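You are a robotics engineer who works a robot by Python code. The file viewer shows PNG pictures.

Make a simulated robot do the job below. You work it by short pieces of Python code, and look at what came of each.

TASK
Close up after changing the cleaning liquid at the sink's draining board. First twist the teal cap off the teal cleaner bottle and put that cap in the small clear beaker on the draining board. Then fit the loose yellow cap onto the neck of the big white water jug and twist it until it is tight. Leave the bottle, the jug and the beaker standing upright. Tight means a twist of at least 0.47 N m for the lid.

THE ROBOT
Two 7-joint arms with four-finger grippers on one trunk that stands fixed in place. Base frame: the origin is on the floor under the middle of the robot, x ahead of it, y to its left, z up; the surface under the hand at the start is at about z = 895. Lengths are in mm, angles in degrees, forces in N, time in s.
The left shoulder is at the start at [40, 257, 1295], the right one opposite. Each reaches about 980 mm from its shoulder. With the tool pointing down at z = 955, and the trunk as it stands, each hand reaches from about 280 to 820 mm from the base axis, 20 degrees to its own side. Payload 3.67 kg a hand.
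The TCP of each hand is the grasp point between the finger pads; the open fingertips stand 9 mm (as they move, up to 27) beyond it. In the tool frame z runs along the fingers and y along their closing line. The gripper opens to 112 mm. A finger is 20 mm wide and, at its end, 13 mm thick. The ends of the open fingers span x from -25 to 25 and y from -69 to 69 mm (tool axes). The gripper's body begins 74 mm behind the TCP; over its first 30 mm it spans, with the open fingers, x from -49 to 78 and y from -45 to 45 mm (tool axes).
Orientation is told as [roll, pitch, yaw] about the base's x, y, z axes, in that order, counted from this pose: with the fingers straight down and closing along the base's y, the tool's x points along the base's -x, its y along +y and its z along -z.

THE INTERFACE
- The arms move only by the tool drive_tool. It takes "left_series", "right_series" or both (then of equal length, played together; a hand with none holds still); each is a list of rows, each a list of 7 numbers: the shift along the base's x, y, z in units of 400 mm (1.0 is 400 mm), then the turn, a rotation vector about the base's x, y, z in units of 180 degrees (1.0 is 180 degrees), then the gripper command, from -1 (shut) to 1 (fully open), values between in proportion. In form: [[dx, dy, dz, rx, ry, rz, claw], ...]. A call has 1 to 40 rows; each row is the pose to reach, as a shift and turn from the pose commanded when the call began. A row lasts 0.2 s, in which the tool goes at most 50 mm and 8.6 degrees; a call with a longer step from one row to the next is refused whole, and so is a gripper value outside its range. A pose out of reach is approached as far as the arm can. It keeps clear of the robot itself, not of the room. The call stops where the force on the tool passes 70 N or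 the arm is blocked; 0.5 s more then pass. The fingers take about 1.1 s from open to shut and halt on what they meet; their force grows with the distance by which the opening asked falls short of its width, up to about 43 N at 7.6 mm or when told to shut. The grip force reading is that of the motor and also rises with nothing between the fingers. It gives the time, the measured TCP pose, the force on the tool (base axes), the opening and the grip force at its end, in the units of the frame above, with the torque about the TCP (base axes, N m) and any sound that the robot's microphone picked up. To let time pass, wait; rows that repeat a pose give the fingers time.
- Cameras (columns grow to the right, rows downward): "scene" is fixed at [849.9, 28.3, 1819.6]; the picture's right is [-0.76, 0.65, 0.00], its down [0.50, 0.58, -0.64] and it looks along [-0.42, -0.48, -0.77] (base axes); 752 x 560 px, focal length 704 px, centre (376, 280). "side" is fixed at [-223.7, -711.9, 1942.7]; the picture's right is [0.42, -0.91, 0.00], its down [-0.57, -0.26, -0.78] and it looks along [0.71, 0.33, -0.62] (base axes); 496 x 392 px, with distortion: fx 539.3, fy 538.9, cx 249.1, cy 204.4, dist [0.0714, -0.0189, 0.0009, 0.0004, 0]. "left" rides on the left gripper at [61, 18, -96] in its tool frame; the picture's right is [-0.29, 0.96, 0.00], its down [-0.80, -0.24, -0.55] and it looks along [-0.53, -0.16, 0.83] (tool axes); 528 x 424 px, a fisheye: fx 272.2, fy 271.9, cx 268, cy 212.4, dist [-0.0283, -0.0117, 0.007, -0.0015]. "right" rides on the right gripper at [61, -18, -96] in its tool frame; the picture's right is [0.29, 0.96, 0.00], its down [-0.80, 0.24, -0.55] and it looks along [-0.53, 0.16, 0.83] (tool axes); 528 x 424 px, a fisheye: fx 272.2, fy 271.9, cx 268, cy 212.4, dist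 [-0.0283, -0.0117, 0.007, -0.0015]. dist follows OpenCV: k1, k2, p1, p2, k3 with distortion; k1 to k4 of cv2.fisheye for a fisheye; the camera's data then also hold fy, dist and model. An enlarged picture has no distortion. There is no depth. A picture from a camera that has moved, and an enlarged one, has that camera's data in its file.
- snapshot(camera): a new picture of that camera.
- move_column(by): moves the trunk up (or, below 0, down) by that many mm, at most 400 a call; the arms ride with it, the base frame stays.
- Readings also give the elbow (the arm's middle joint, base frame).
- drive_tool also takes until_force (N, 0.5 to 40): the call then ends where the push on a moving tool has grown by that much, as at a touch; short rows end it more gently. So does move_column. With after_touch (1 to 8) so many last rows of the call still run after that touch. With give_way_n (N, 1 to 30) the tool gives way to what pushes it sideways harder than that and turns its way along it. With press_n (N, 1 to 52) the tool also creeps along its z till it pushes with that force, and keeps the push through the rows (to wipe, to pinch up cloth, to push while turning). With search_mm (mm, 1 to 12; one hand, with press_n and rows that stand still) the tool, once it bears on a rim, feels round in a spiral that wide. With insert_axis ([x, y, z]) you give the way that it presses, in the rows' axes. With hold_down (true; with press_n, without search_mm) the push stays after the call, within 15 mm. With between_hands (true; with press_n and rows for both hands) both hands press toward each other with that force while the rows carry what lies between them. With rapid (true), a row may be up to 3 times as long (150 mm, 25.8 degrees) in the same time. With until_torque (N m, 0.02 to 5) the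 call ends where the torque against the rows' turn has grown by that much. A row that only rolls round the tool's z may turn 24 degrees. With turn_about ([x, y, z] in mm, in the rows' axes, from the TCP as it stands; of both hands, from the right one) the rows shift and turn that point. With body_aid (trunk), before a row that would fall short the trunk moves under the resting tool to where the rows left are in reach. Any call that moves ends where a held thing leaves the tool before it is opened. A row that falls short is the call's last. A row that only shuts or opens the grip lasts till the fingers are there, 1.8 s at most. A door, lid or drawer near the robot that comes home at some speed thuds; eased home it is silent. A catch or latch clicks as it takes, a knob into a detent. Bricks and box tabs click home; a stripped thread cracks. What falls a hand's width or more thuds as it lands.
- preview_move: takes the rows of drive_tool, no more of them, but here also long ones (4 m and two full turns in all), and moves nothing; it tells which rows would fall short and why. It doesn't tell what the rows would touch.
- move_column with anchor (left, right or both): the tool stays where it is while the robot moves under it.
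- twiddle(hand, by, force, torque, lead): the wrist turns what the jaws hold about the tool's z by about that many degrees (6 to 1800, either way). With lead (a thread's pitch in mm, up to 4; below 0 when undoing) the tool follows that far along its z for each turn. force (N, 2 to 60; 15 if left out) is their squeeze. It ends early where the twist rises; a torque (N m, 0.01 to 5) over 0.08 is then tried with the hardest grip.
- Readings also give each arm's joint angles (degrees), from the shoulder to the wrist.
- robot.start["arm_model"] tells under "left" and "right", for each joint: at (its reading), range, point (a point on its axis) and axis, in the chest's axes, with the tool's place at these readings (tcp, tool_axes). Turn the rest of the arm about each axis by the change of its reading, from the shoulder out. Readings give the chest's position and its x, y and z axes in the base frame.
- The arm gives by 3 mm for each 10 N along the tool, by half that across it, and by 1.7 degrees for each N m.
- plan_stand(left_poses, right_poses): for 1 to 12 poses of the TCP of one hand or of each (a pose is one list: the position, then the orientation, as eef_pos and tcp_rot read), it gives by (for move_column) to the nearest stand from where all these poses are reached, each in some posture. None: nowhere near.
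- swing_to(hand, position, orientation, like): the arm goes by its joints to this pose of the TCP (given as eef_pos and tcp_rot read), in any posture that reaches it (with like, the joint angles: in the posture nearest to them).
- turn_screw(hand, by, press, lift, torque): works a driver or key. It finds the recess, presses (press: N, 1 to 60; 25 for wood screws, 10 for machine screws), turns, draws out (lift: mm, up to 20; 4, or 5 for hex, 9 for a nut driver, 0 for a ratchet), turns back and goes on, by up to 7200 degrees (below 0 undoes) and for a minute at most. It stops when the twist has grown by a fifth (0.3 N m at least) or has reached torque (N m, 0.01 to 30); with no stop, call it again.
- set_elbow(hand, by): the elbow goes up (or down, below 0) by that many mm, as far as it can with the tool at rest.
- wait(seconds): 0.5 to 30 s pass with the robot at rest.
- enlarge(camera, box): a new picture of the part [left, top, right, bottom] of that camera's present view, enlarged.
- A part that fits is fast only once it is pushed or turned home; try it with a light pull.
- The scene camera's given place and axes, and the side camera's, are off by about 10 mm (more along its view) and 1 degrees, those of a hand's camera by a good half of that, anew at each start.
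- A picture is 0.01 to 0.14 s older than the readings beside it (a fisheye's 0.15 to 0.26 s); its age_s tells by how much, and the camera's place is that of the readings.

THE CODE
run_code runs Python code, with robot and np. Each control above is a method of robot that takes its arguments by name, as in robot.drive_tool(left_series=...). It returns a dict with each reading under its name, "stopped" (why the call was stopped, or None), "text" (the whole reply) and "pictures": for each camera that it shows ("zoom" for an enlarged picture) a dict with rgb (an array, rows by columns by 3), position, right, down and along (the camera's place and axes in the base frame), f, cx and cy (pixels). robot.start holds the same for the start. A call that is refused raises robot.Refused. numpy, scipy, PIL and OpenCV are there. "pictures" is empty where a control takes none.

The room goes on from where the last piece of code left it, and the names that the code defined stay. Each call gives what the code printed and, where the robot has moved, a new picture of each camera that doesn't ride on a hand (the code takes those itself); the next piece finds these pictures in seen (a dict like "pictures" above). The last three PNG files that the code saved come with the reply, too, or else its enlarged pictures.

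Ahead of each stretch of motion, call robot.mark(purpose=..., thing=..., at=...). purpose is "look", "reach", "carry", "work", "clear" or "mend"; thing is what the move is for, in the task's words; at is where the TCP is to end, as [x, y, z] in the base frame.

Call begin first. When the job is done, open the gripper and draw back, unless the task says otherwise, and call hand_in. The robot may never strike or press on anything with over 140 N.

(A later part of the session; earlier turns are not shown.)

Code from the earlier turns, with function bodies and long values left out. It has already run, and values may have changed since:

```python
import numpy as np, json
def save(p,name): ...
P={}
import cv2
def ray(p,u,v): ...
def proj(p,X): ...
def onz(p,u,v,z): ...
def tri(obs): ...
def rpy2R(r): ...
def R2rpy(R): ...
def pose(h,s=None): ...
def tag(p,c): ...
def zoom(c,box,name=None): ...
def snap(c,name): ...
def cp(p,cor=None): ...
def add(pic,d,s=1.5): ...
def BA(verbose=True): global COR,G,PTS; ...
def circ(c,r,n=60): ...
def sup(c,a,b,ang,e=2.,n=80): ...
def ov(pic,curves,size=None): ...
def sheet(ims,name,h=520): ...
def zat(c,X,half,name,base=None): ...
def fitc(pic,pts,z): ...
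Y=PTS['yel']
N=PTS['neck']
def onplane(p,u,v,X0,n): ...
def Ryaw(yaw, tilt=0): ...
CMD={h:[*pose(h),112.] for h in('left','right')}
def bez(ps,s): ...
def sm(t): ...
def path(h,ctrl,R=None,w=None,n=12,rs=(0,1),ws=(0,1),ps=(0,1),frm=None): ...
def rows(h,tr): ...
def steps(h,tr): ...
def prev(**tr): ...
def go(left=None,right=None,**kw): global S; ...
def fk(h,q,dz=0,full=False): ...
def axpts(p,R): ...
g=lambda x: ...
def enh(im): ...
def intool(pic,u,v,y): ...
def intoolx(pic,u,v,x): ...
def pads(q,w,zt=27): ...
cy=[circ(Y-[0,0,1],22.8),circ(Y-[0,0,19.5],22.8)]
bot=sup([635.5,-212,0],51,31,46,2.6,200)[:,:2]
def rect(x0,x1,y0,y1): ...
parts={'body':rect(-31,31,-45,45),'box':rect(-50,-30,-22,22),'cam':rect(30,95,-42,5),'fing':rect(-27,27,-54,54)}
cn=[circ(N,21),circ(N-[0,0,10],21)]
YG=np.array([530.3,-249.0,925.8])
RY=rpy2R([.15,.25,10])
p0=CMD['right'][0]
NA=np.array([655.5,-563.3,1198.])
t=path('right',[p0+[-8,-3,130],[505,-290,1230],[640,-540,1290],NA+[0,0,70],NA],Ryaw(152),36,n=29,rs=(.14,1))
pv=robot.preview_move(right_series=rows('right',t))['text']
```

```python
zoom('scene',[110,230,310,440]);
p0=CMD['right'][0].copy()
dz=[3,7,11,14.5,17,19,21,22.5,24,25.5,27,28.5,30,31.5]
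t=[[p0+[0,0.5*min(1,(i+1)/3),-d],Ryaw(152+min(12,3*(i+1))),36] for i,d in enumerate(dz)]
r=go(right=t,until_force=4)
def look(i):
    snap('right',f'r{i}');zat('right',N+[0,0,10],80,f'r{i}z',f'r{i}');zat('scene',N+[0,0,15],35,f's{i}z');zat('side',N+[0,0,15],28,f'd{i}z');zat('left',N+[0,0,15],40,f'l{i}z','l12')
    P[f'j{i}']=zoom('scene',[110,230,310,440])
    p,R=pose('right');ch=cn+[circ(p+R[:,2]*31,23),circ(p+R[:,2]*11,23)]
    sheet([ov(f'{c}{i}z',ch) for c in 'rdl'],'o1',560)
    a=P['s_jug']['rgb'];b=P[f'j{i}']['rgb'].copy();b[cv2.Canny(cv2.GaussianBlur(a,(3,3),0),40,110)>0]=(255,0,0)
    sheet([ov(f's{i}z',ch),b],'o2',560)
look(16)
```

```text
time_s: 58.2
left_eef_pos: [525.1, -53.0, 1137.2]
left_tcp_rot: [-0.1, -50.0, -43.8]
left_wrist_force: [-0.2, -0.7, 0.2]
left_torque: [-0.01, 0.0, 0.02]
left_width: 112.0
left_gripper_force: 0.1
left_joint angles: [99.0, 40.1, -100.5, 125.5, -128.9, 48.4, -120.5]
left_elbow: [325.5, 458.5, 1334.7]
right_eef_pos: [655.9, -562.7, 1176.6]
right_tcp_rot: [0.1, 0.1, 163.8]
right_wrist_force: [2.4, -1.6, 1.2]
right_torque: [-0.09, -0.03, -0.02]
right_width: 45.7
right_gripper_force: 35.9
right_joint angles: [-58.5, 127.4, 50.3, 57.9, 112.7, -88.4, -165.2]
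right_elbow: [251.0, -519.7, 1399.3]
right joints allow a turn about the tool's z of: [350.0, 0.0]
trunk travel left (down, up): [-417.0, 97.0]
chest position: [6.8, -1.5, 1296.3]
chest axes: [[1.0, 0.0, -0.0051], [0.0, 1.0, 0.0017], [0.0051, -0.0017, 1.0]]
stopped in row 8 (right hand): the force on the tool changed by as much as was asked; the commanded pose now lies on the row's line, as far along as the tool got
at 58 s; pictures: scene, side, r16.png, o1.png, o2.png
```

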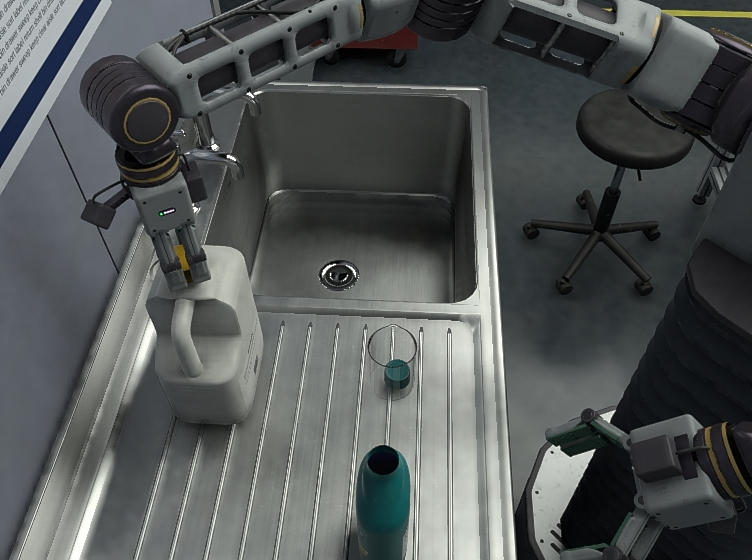

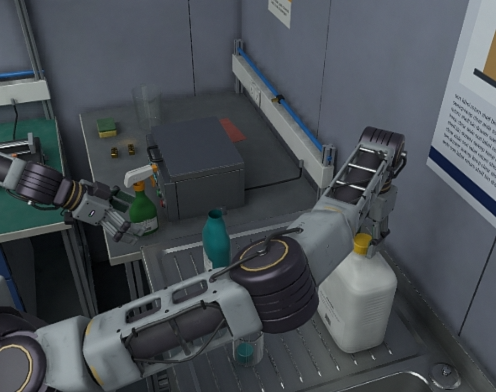

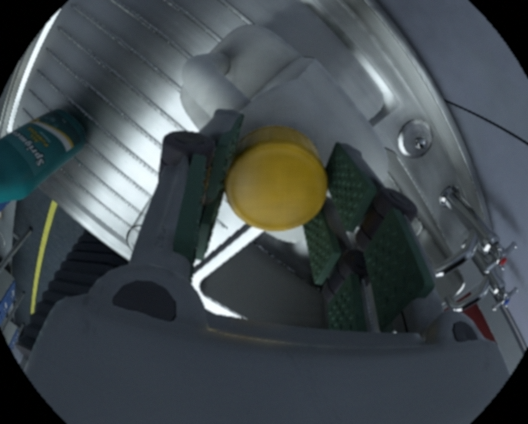

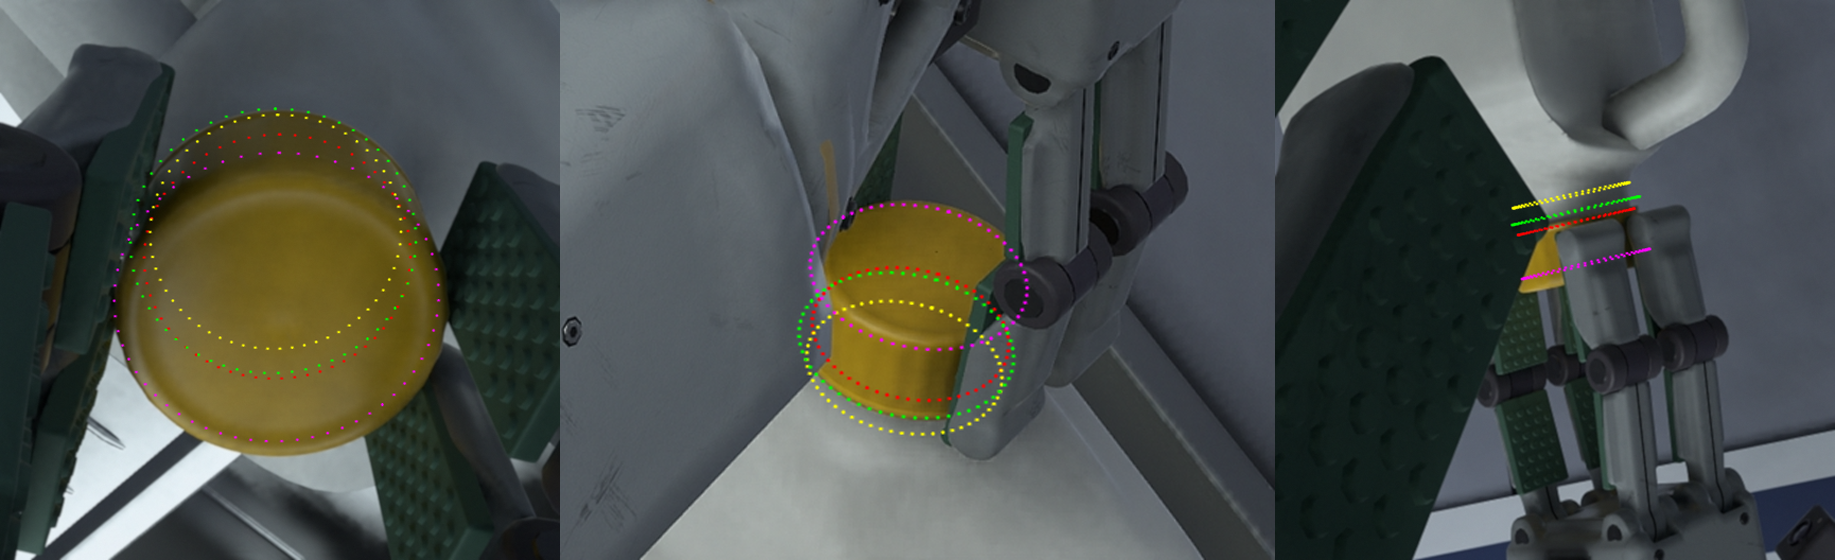

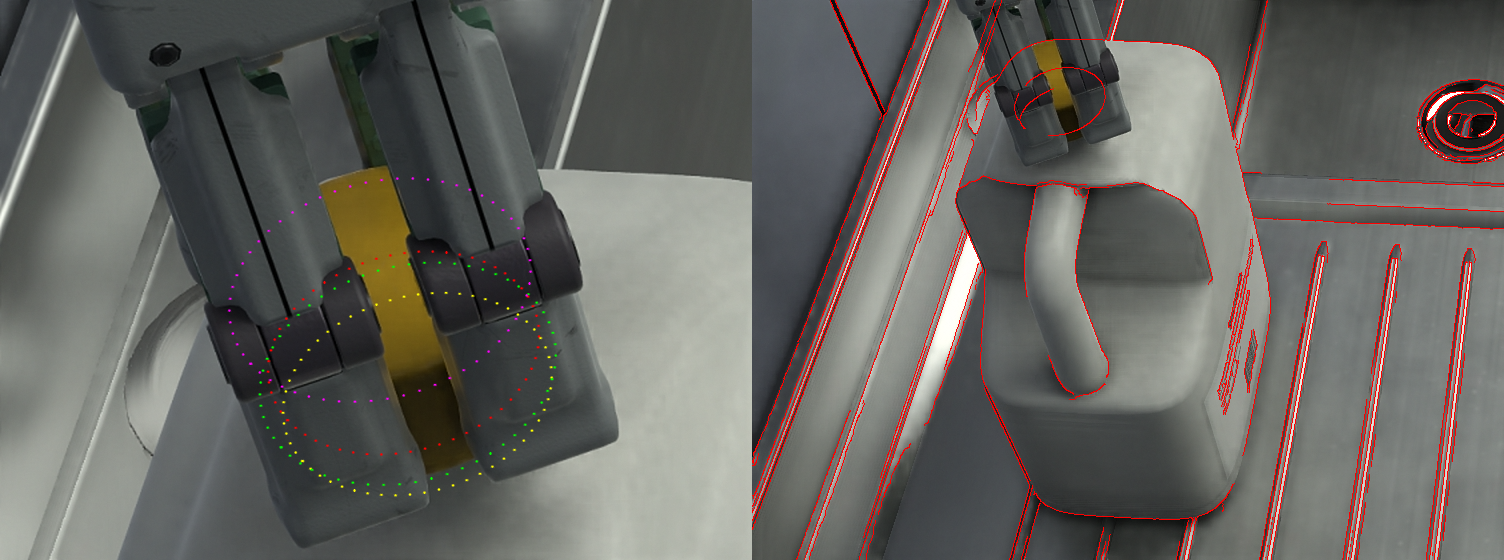

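```python
CMD['right']=[np.array([655.5,-562.8,1176.6]),Ryaw(164),36]
p0=CMD['right'][0]+[.5,-.35,0]
robot.mark(purpose='work',thing='yellow cap on the water jug',at=[656.,-563.,1168.])
r=go(right=[[p0,Ryaw(164),36]]*5,press_n=8)
look(17)
```

```text
time_s: 59.4
left_eef_pos: [524.5, -52.5, 1137.4]
left_tcp_rot: [-0.1, -50.0, -43.8]
left_wrist_force: [0.7, 1.6, 0.3]
left_mean force: [-0.05, -0.07, -0.06]
left_torque: [0.0, 0.01, -0.01]
left_width: 112.0
left_gripper_force: 0.1
left_joint angles: [99.0, 40.0, -100.5, 125.3, -128.9, 48.3, -120.5]
left_elbow: [330.1, 457.9, 1336.8]
right_eef_pos: [655.9, -562.7, 1176.6]
right_tcp_rot: [0.0, 0.1, 163.8]
right_wrist_force: [1.7, -2.5, 9.3]
right_mean force: [0.19, -2.03, 7.72]
right_torque: [-0.1, 0.04, -0.01]
right_width: 45.7
right_gripper_force: 35.5
right_joint angles: [-58.9, 127.7, 50.4, 57.4, 112.9, -88.3, -165.5]
right_elbow: [250.8, -519.6, 1401.2]
right joints allow a turn about the tool's z of: [350.0, 0.0]
trunk travel left (down, up): [-417.0, 97.0]
chest position: [5.8, -1.0, 1295.6]
chest axes: [[1.0, -0.0001, -0.0039], [0.0001, 1.0, 0.0011], [0.0039, -0.0011, 1.0]]
at 59 s; pictures: scene, side, r17.png, o1.png, o2.png
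```

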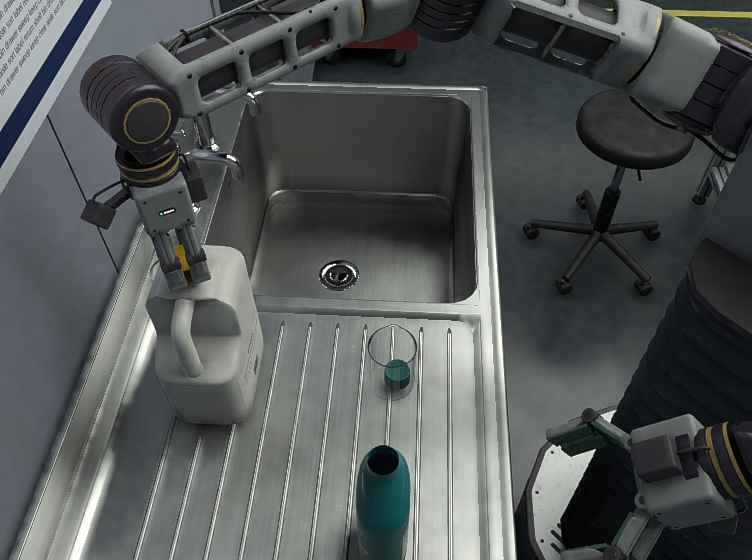

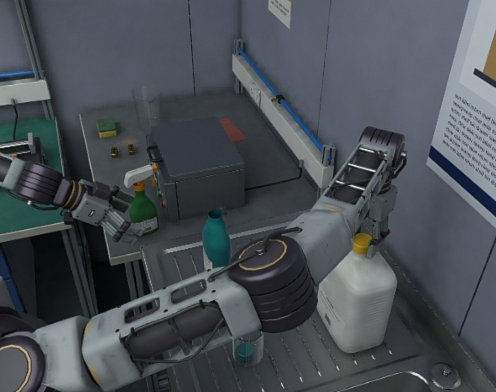

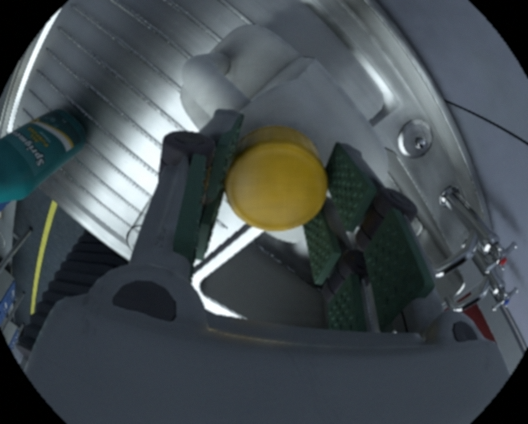

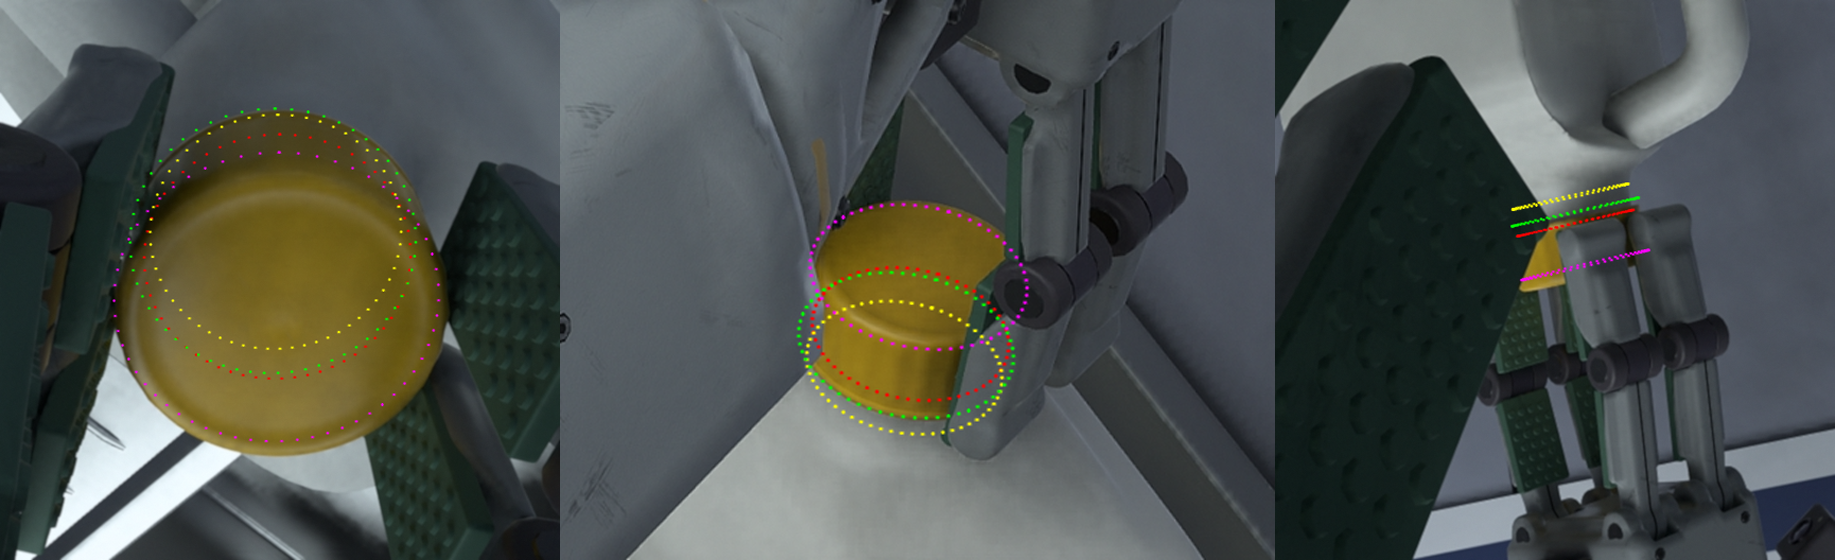

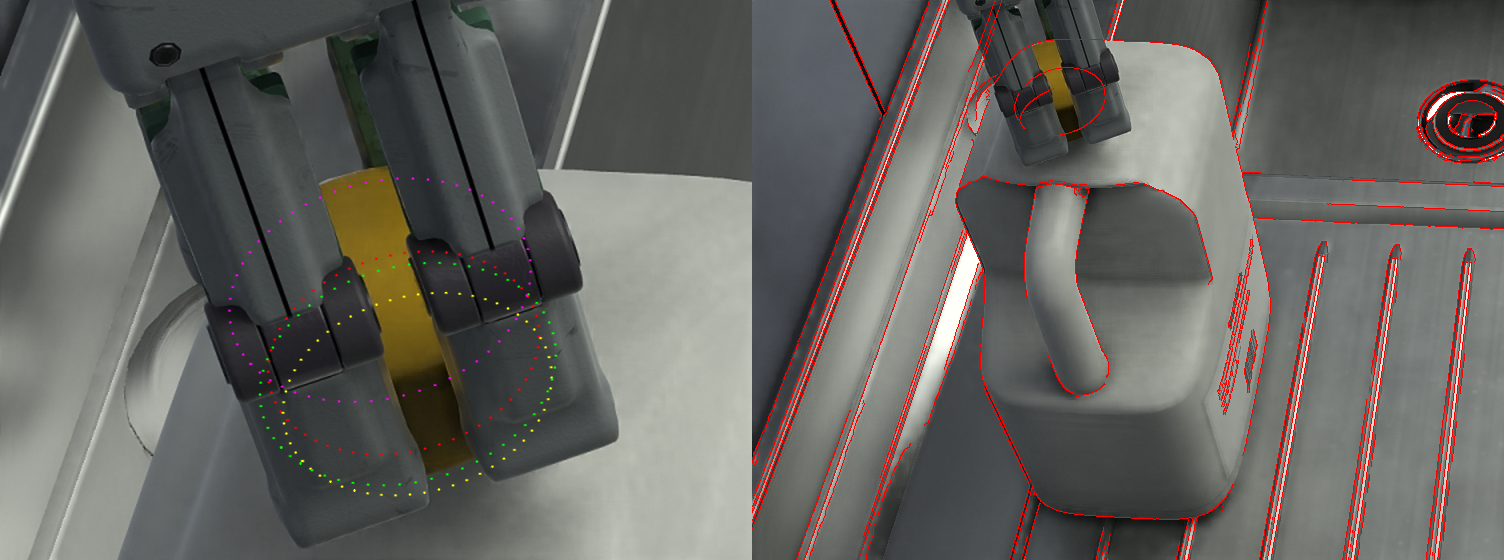

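```python
def roll(ds,w=0): return [[0,0,0,0,0,float(-d/180),float(w/56-1)] for d in ds]
S=robot.drive_tool(right_series=roll([3,8]+list(range(16,249,8))),press_n=12,until_torque=0.3);print(S['text'])
look(18)
```

```text
time_s: 66.2
left_eef_pos: [524.8, -52.6, 1139.4]
left_tcp_rot: [-0.1, -50.0, -43.8]
left_wrist_force: [0.3, -0.7, 0.5]
left_torque: [-0.05, -0.01, 0.0]
left_width: 112.0
left_gripper_force: 0.1
left_joint angles: [99.0, 40.0, -100.5, 125.2, -128.8, 48.3, -120.6]
left_elbow: [330.1, 457.9, 1336.8]
right_eef_pos: [656.0, -562.5, 1174.5]
right_tcp_rot: [0.2, -0.1, -83.4]
right_wrist_force: [0.5, -2.9, 10.6]
right_torque: [0.17, -0.05, 0.28]
right_width: 45.7
right_gripper_force: 36.5
right_joint angles: [-50.3, 134.6, 28.3, 57.6, 129.2, -81.0, 77.7]
right_elbow: [256.2, -496.1, 1439.9]
right joints allow a turn about the tool's z of: [100.0, -250.0]
trunk travel left (down, up): [-417.0, 97.0]
chest position: [5.3, -0.8, 1295.6]
chest axes: [[1.0, 0.0, -0.0035], [0.0, 1.0, 0.0009], [0.0035, -0.0009, 1.0]]
at 66 s; pictures: scene, side, r18.png, o1.png, o2.png
```

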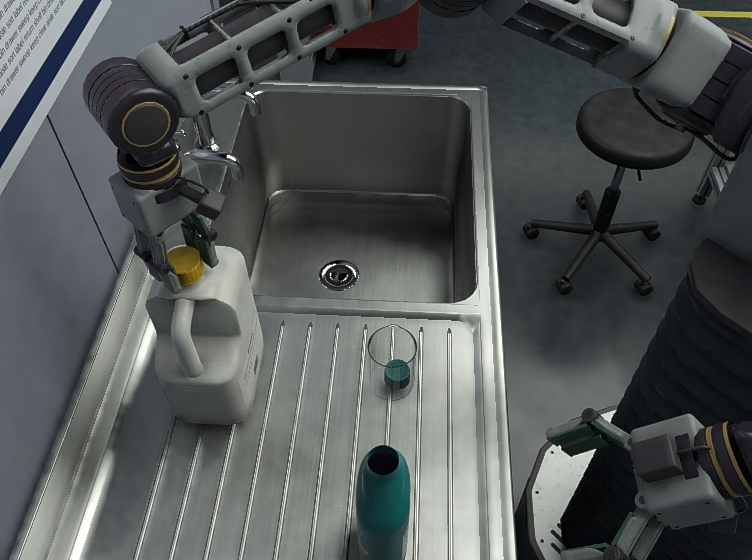

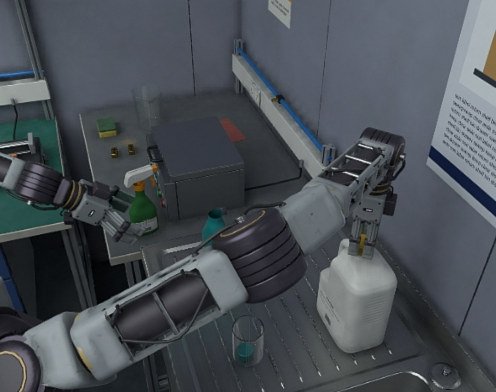

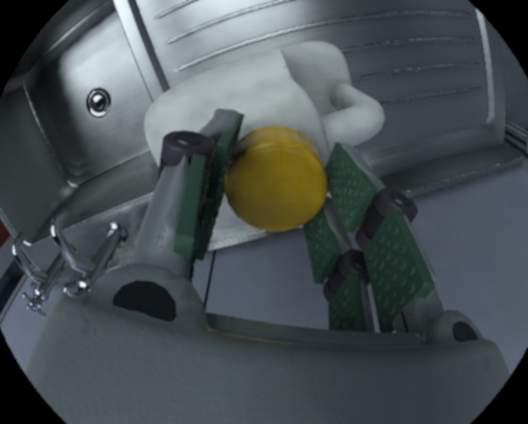

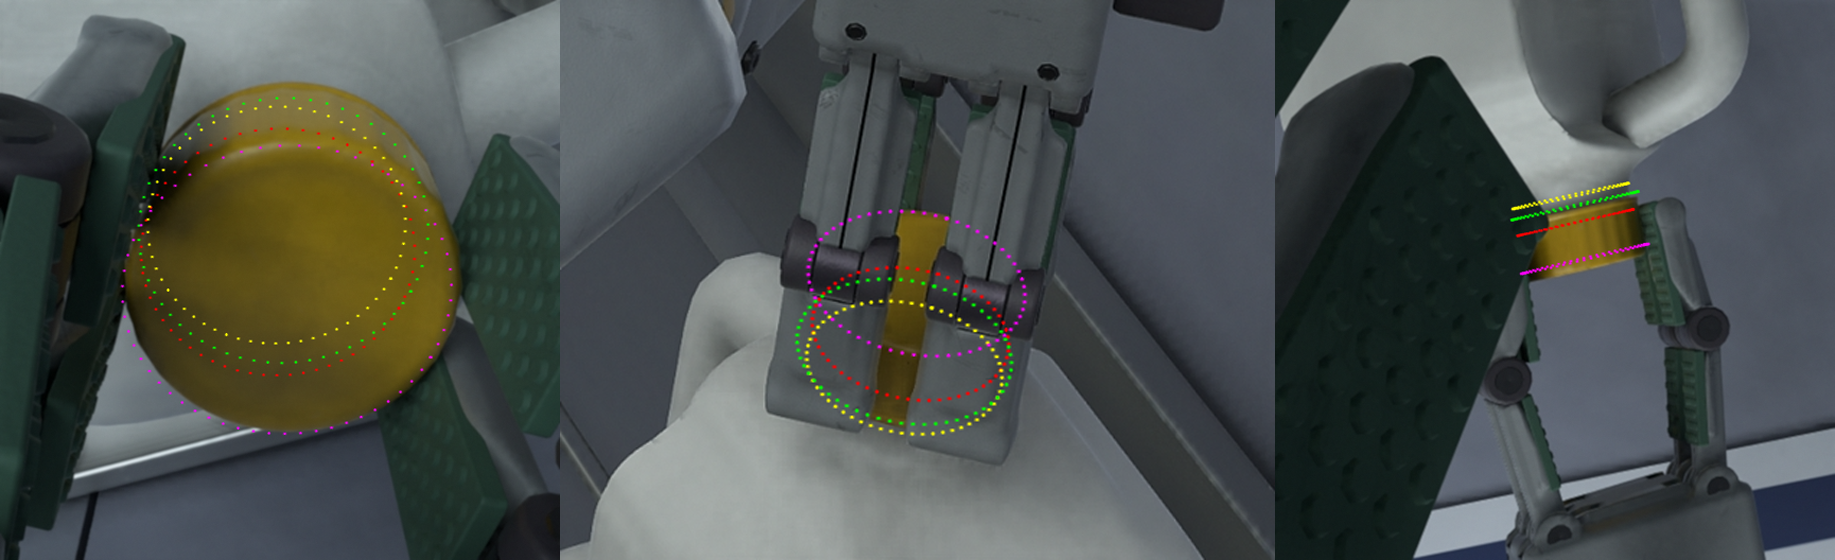

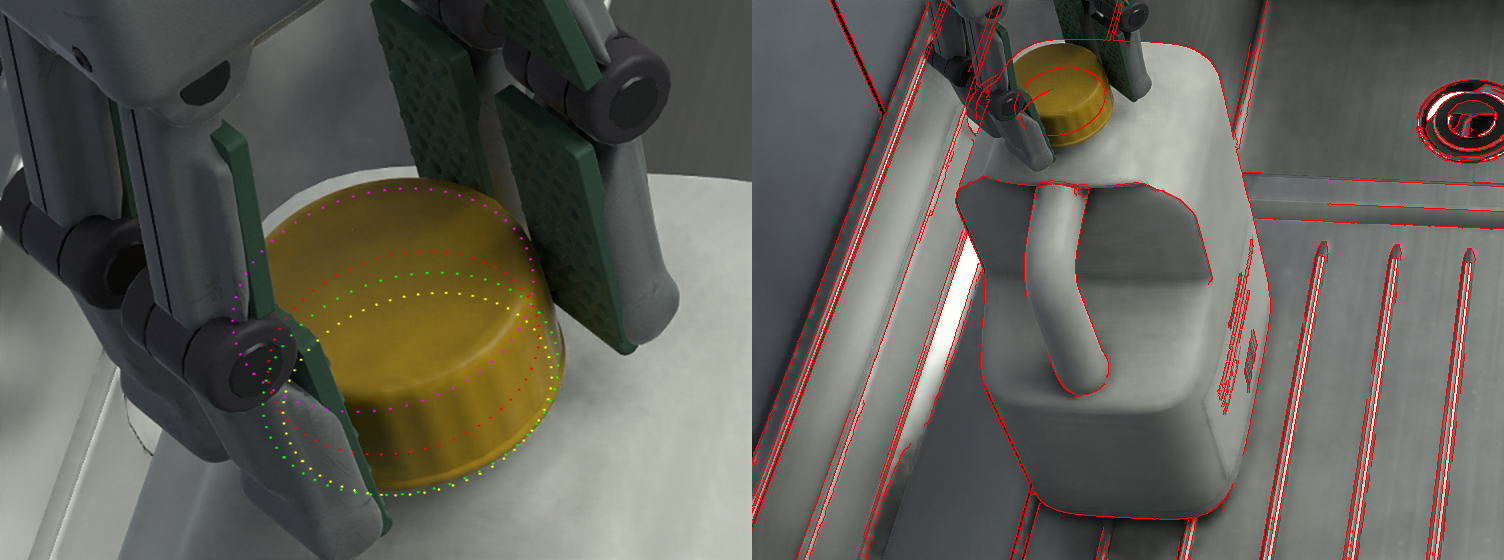

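```python
S=robot.drive_tool(right_series=roll([0,1,3,5,7,9,11,13,15,15]),press_n=22,until_torque=0.45);print(S['text'])
look(19)
```

```text
time_s: 69.7
left_eef_pos: [525.1, -52.7, 1139.2]
left_tcp_rot: [-0.1, -50.0, -43.8]
left_wrist_force: [-0.6, 0.6, -1.1]
left_torque: [-0.02, 0.0, 0.03]
left_width: 112.0
left_gripper_force: 0.0
left_joint angles: [99.0, 40.0, -100.4, 125.3, -128.8, 48.3, -120.6]
left_elbow: [330.1, 457.9, 1336.8]
right_eef_pos: [656.1, -562.5, 1174.5]
right_tcp_rot: [-0.2, 0.0, -97.0]
right_wrist_force: [-2.7, -0.3, 2.3]
right_torque: [-0.05, 0.03, 0.0]
right_width: 45.7
right_gripper_force: 36.0
right_joint angles: [-49.9, 135.4, 26.9, 57.4, 130.4, -81.0, 90.7]
right_elbow: [256.6, -494.1, 1442.4]
right joints allow a turn about the tool's z of: [90.0, -260.0]
trunk travel left (down, up): [-417.0, 97.0]
chest position: [6.1, -1.1, 1295.4]
chest axes: [[1.0, 0.0, -0.0041], [0.0, 1.0, 0.0013], [0.0041, -0.0013, 1.0]]
stopped in row 9 (right hand): the torque grew by the amount asked; the commanded pose is now the measured one
at 70 s; pictures: scene, side, r19.png, o1.png, o2.png
```

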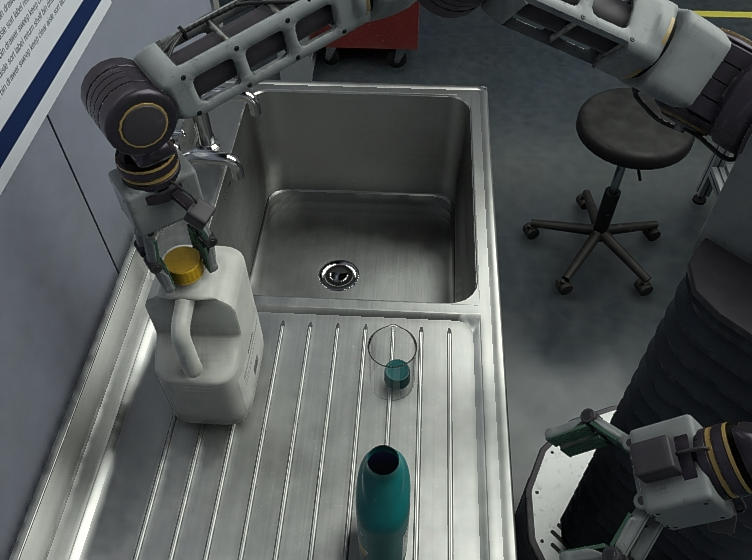

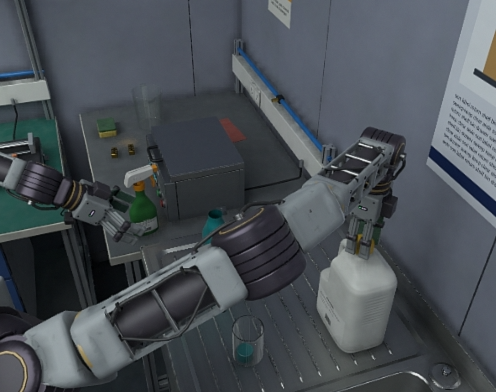

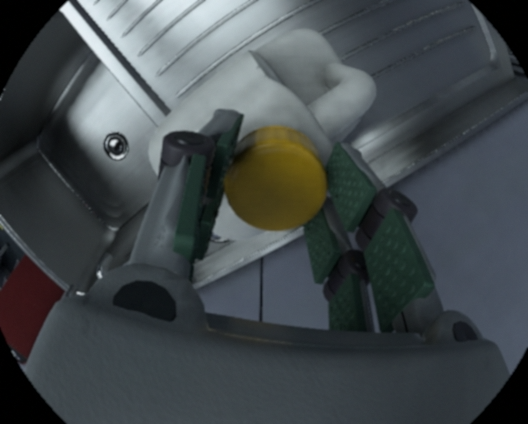

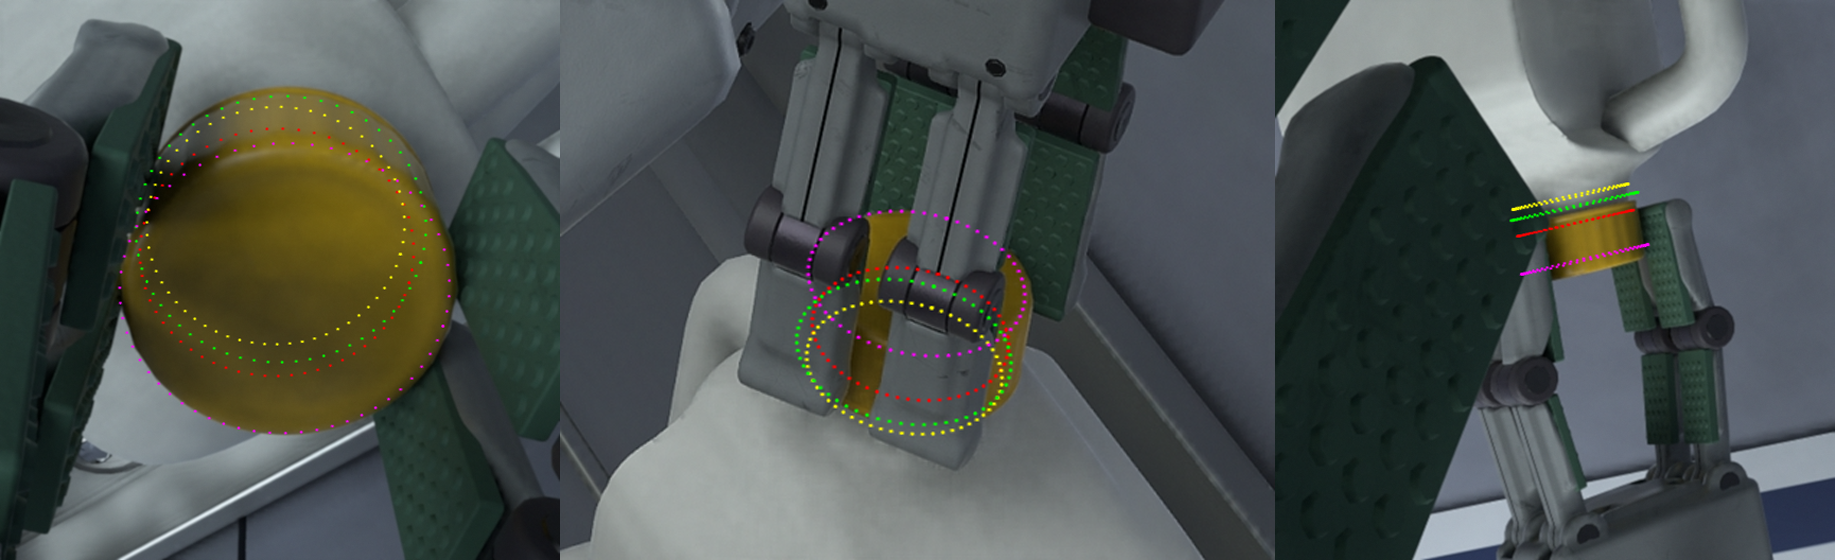

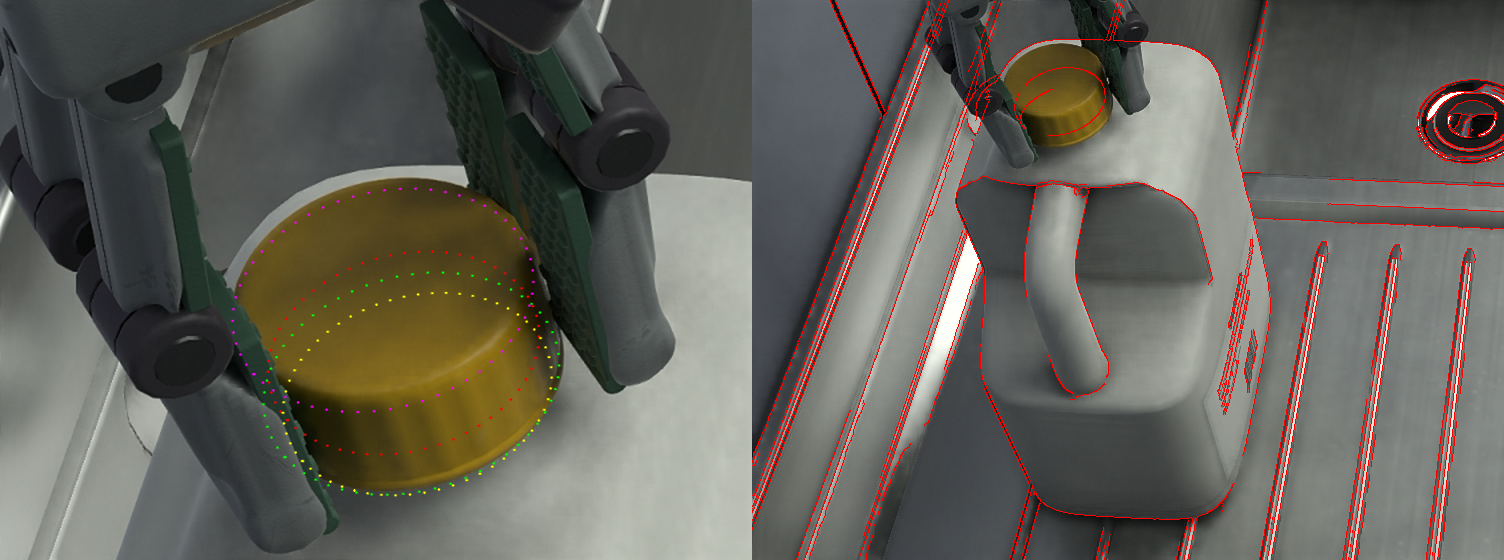

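```python
S=robot.drive_tool(right_series=roll([1,2,3,4,4,4]),press_n=15,until_torque=1.0);print(S['text'])
look(20)
```

```text
time_s: 71.9
left_eef_pos: [524.7, -52.1, 1139.4]
left_tcp_rot: [-0.1, -50.0, -43.8]
left_wrist_force: [0.0, -0.3, -0.1]
left_mean force: [-0.14, -0.1, -0.04]
left_torque: [0.01, 0.03, 0.0]
left_width: 112.0
left_gripper_force: 0.1
left_joint angles: [98.9, 39.9, -100.5, 125.1, -128.8, 48.3, -120.6]
left_elbow: [328.0, 459.0, 1337.2]
right_eef_pos: [656.1, -562.1, 1174.5]
right_tcp_rot: [-0.3, -0.2, -99.4]
right_wrist_force: [-2.9, -1.4, 13.2]
right_mean force: [-2.57, -1.63, 14.69]
right_torque: [0.14, 0.38, 0.68]
right_width: 45.7
right_gripper_force: 36.1
right_joint angles: [-50.4, 135.7, 26.9, 56.7, 130.9, -81.2, 92.9]
right_elbow: [260.7, -492.1, 1441.2]
right joints allow a turn about the tool's z of: [80.0, -270.0]
trunk travel left (down, up): [-417.0, 97.0]
chest position: [3.2, 0.2, 1295.7]
chest axes: [[1.0, 0.0, -0.0031], [0.0, 1.0, 0.0006], [0.0031, -0.0006, 1.0]]
at 72 s; pictures: scene, side, r20.png, o1.png, o2.png
```

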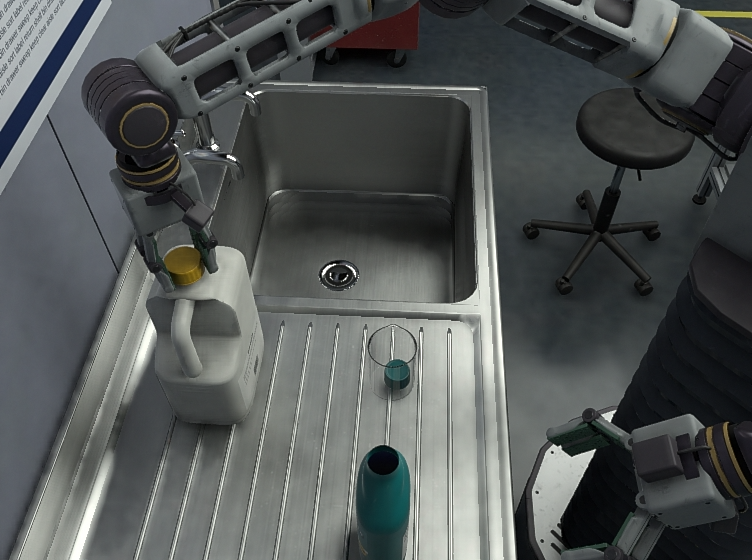

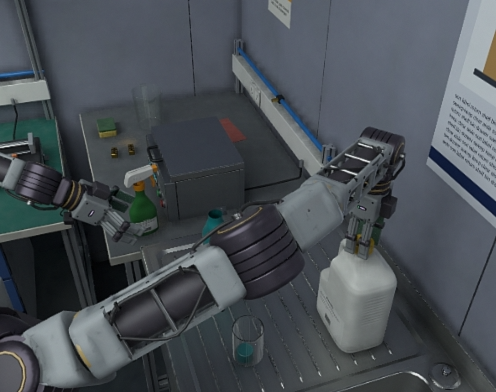

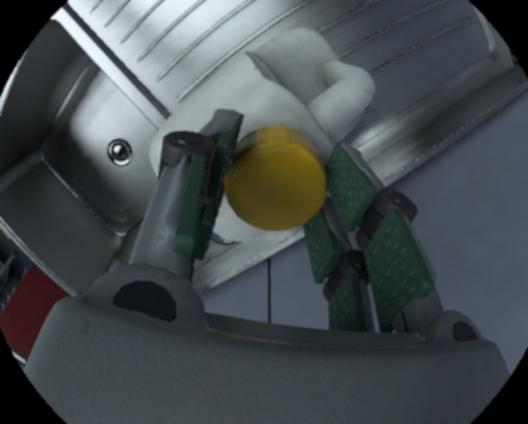

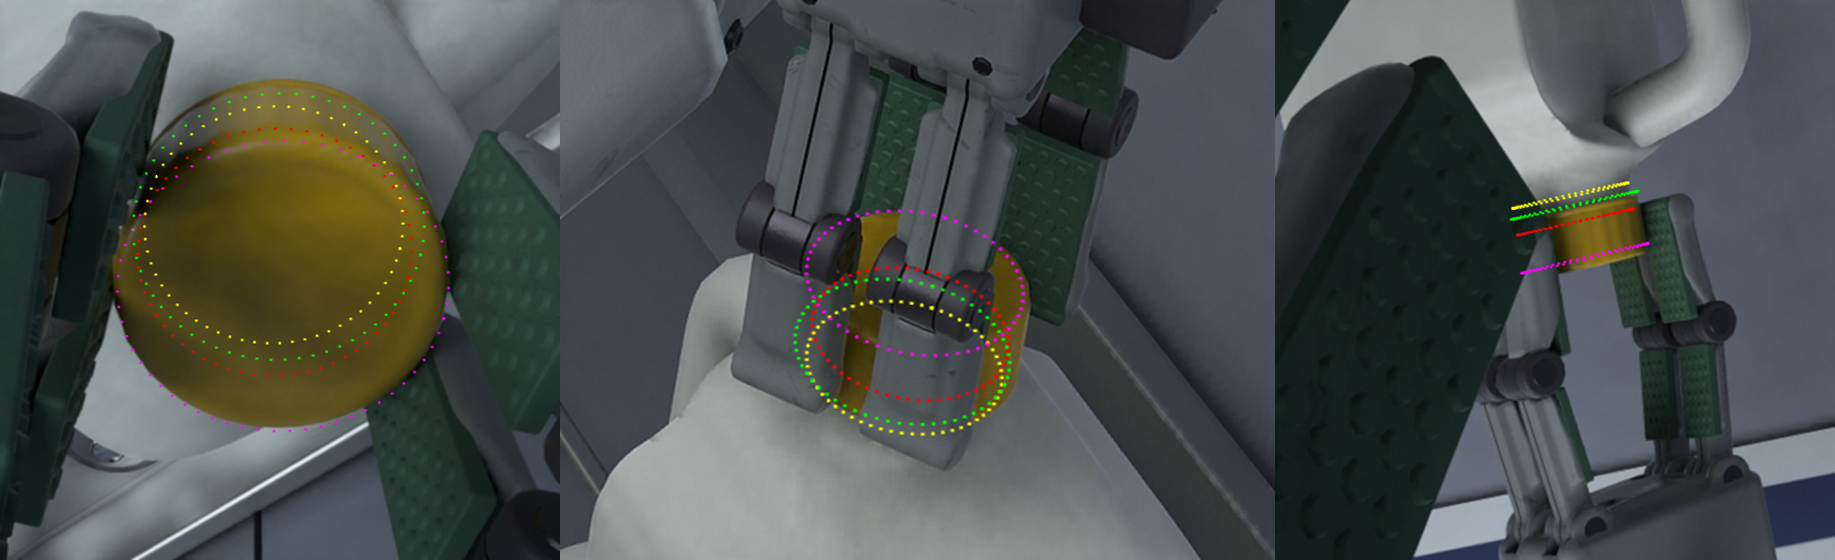

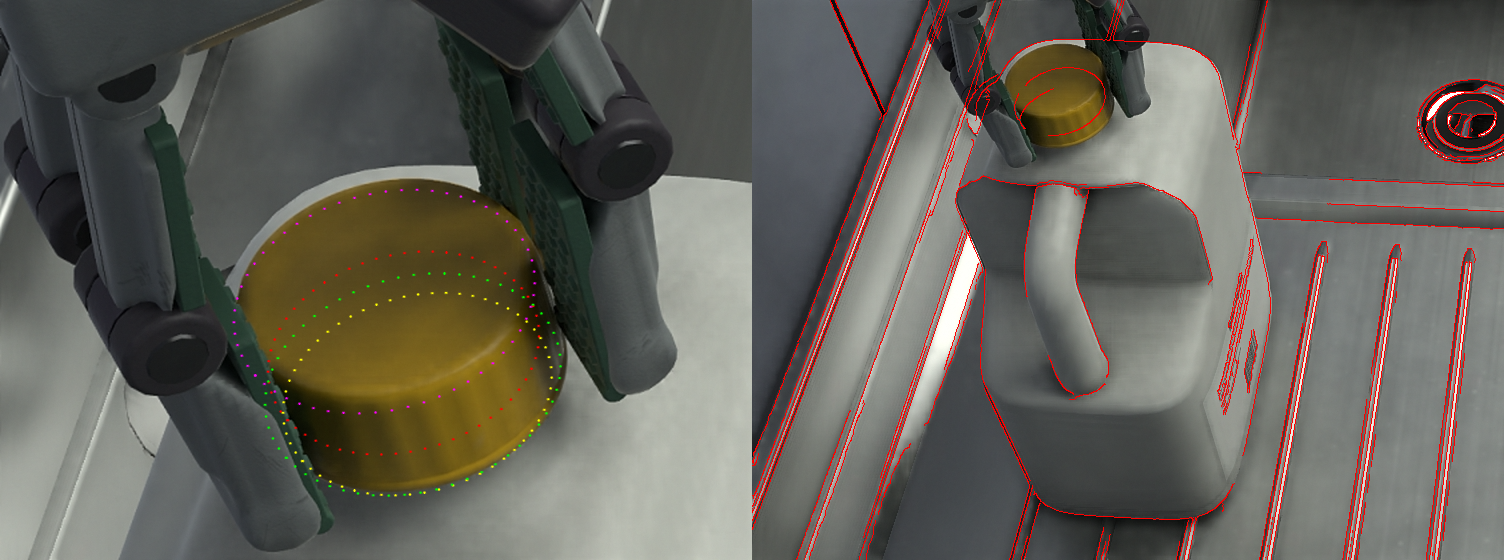

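```python
S=robot.drive_tool(right_series=[[0,0,d/400,0,0,1.0/180,-1] for d in(3,6,6,6)]);print(S['text'])
look(21)
```

```text
time_s: 72.8
left_eef_pos: [525.0, -52.5, 1139.3]
left_tcp_rot: [-0.1, -50.0, -43.8]
left_wrist_force: [0.2, -1.2, 0.3]
left_mean force: [0.17, 0.29, 0.22]
left_torque: [-0.01, -0.01, 0.03]
left_width: 112.0
left_gripper_force: 0.1
left_joint angles: [99.0, 40.0, -100.4, 125.3, -128.8, 48.4, -120.5]
left_elbow: [329.1, 458.4, 1337.1]
right_eef_pos: [656.2, -562.1, 1174.6]
right_tcp_rot: [-0.5, -0.2, -99.6]
right_wrist_force: [-1.7, -0.3, 3.9]
right_mean force: [-2.68, 0.37, 4.45]
right_torque: [0.12, 0.21, 0.15]
right_width: 45.7
right_gripper_force: 35.7
right_joint angles: [-50.2, 135.7, 26.8, 57.0, 130.8, -81.3, 93.1]
right_elbow: [258.4, -494.0, 1441.6]
right joints allow a turn about the tool's z of: [80.0, -270.0]
trunk travel left (down, up): [-417.0, 97.0]
chest position: [4.7, -1.4, 1294.8]
chest axes: [[1.0, 0.0001, -0.0041], [-0.0001, 1.0, 0.0011], [0.0041, -0.0011, 1.0]]
at 73 s; pictures: scene, side, r21.png, o1.png, o2.png
```

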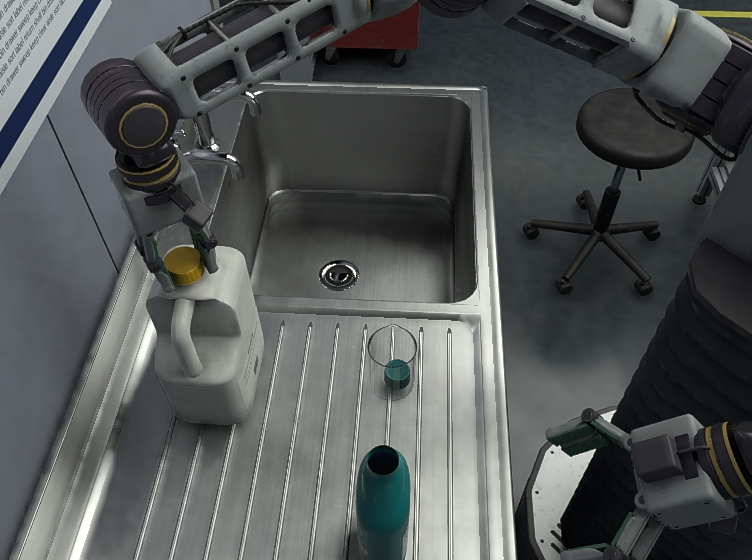

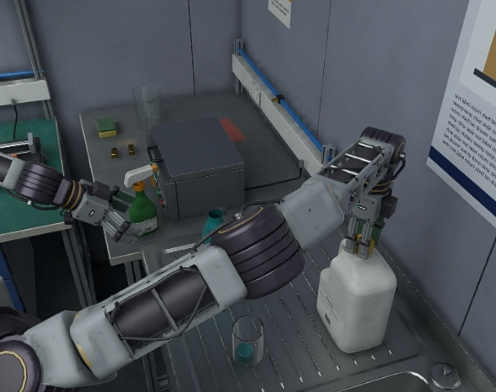

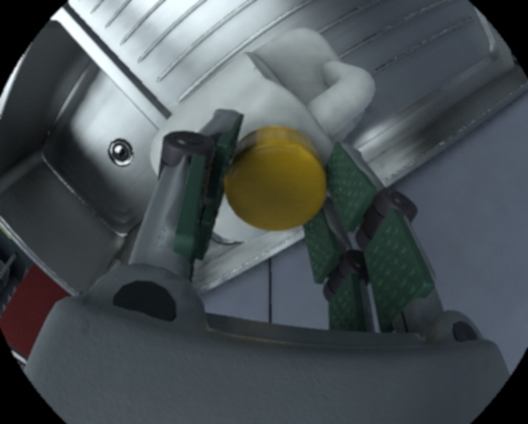

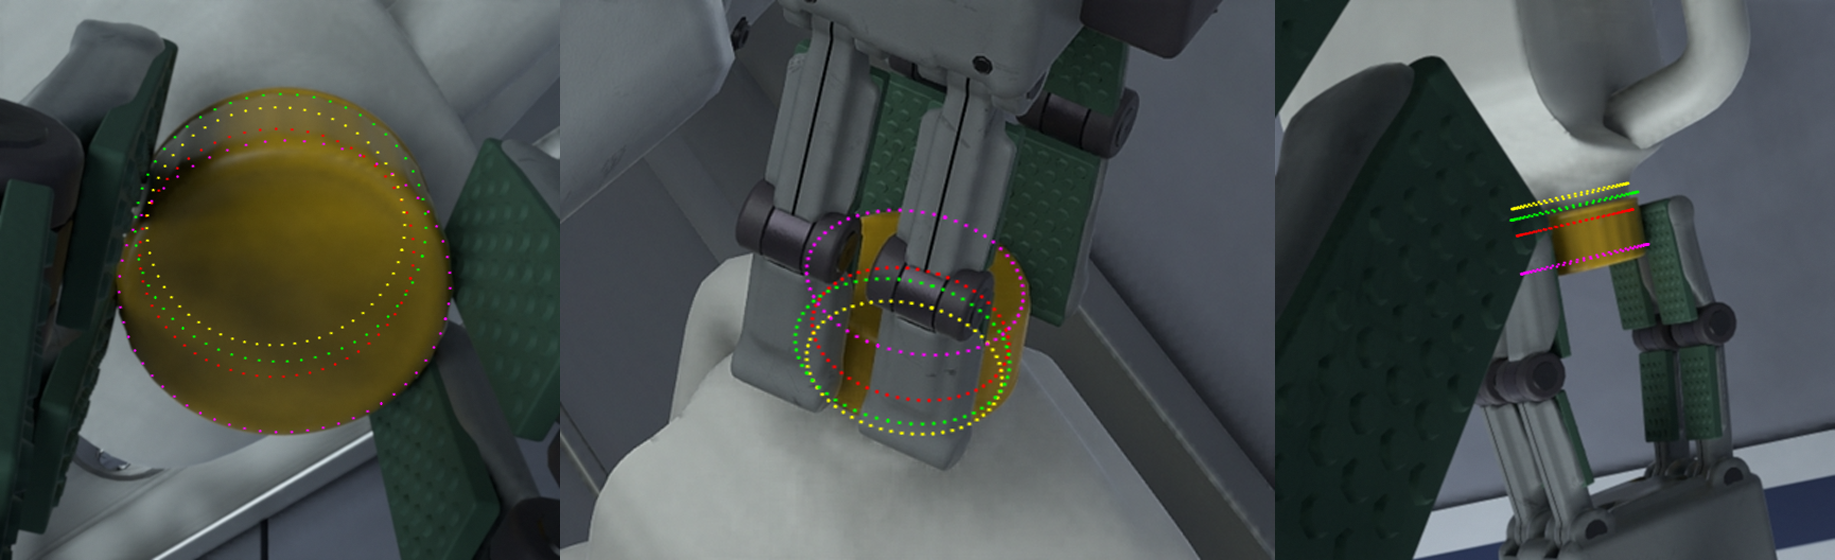

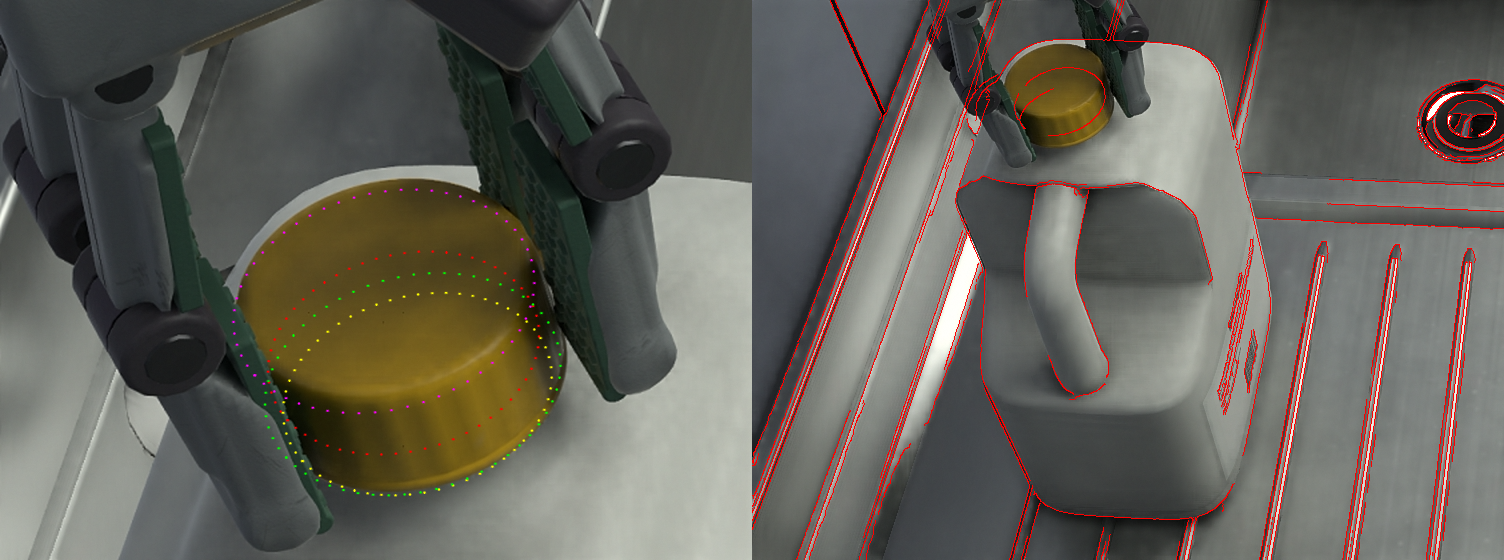

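```python
S=robot.drive_tool(right_series=[[-.4/400,0,d/400,0,0,0,-1] for d in(2.5,4.5,4.5,4.5)])
print(S['right_eef_pos'],S['right_mean force'],S['right_torque'],S['right_tcp_rot'])
if S['right_eef_pos'][2]<1176 and S['right_mean force'][2]<-1:
    CMD['right']=[*pose('right'),0.]
    p0,Rc,_=CMD['right'];E=p0+[-70,40,125]
    robot.mark(purpose='clear',thing='yellow cap on the water jug',at=[float(v) for v in E])
    t=[[p0,Rc,70]]
    t+=path('right',[p0+[0,0,80],E],Rc,112,n=8,ws=(0,.5),frm=t[0])
    go(right=t)
    look(22)
```

```text
[656.3, -562.2, 1174.6] [-1.04, 2.99, -4.94] [0.1, 0.12, 0.02] [-0.6, -0.2, -99.8]
time_s: 77.2
left_eef_pos: [523.4, -52.2, 1138.3]
left_tcp_rot: [-0.1, -50.0, -43.8]
left_wrist_force: [-0.2, -0.6, -0.5]
left_torque: [-0.01, 0.01, 0.0]
left_width: 112.0
left_gripper_force: 0.0
left_joint angles: [99.0, 40.0, -100.4, 125.3, -128.8, 48.3, -120.6]
left_elbow: [326.1, 459.6, 1333.7]
right_eef_pos: [586.5, -524.5, 1301.0]
right_tcp_rot: [0.0, -0.4, -99.8]
right_wrist_force: [-0.2, -0.5, 0.8]
right_torque: [0.02, -0.06, -0.01]
right_width: 111.7
right_gripper_force: 0.0
right_joint angles: [-28.1, 131.6, 24.5, 72.7, 126.8, -91.3, 102.0]
right_elbow: [180.4, -510.8, 1496.5]
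right joints allow a turn about the tool's z of: [80.0, -280.0]
trunk travel left (down, up): [-417.0, 97.0]
chest position: [5.2, -0.6, 1295.6]
chest axes: [[1.0, 0.0, -0.0043], [0.0, 1.0, 0.0014], [0.0043, -0.0014, 1.0]]
at 77 s; pictures: scene, side, r22.png, o1.png, o2.png
```

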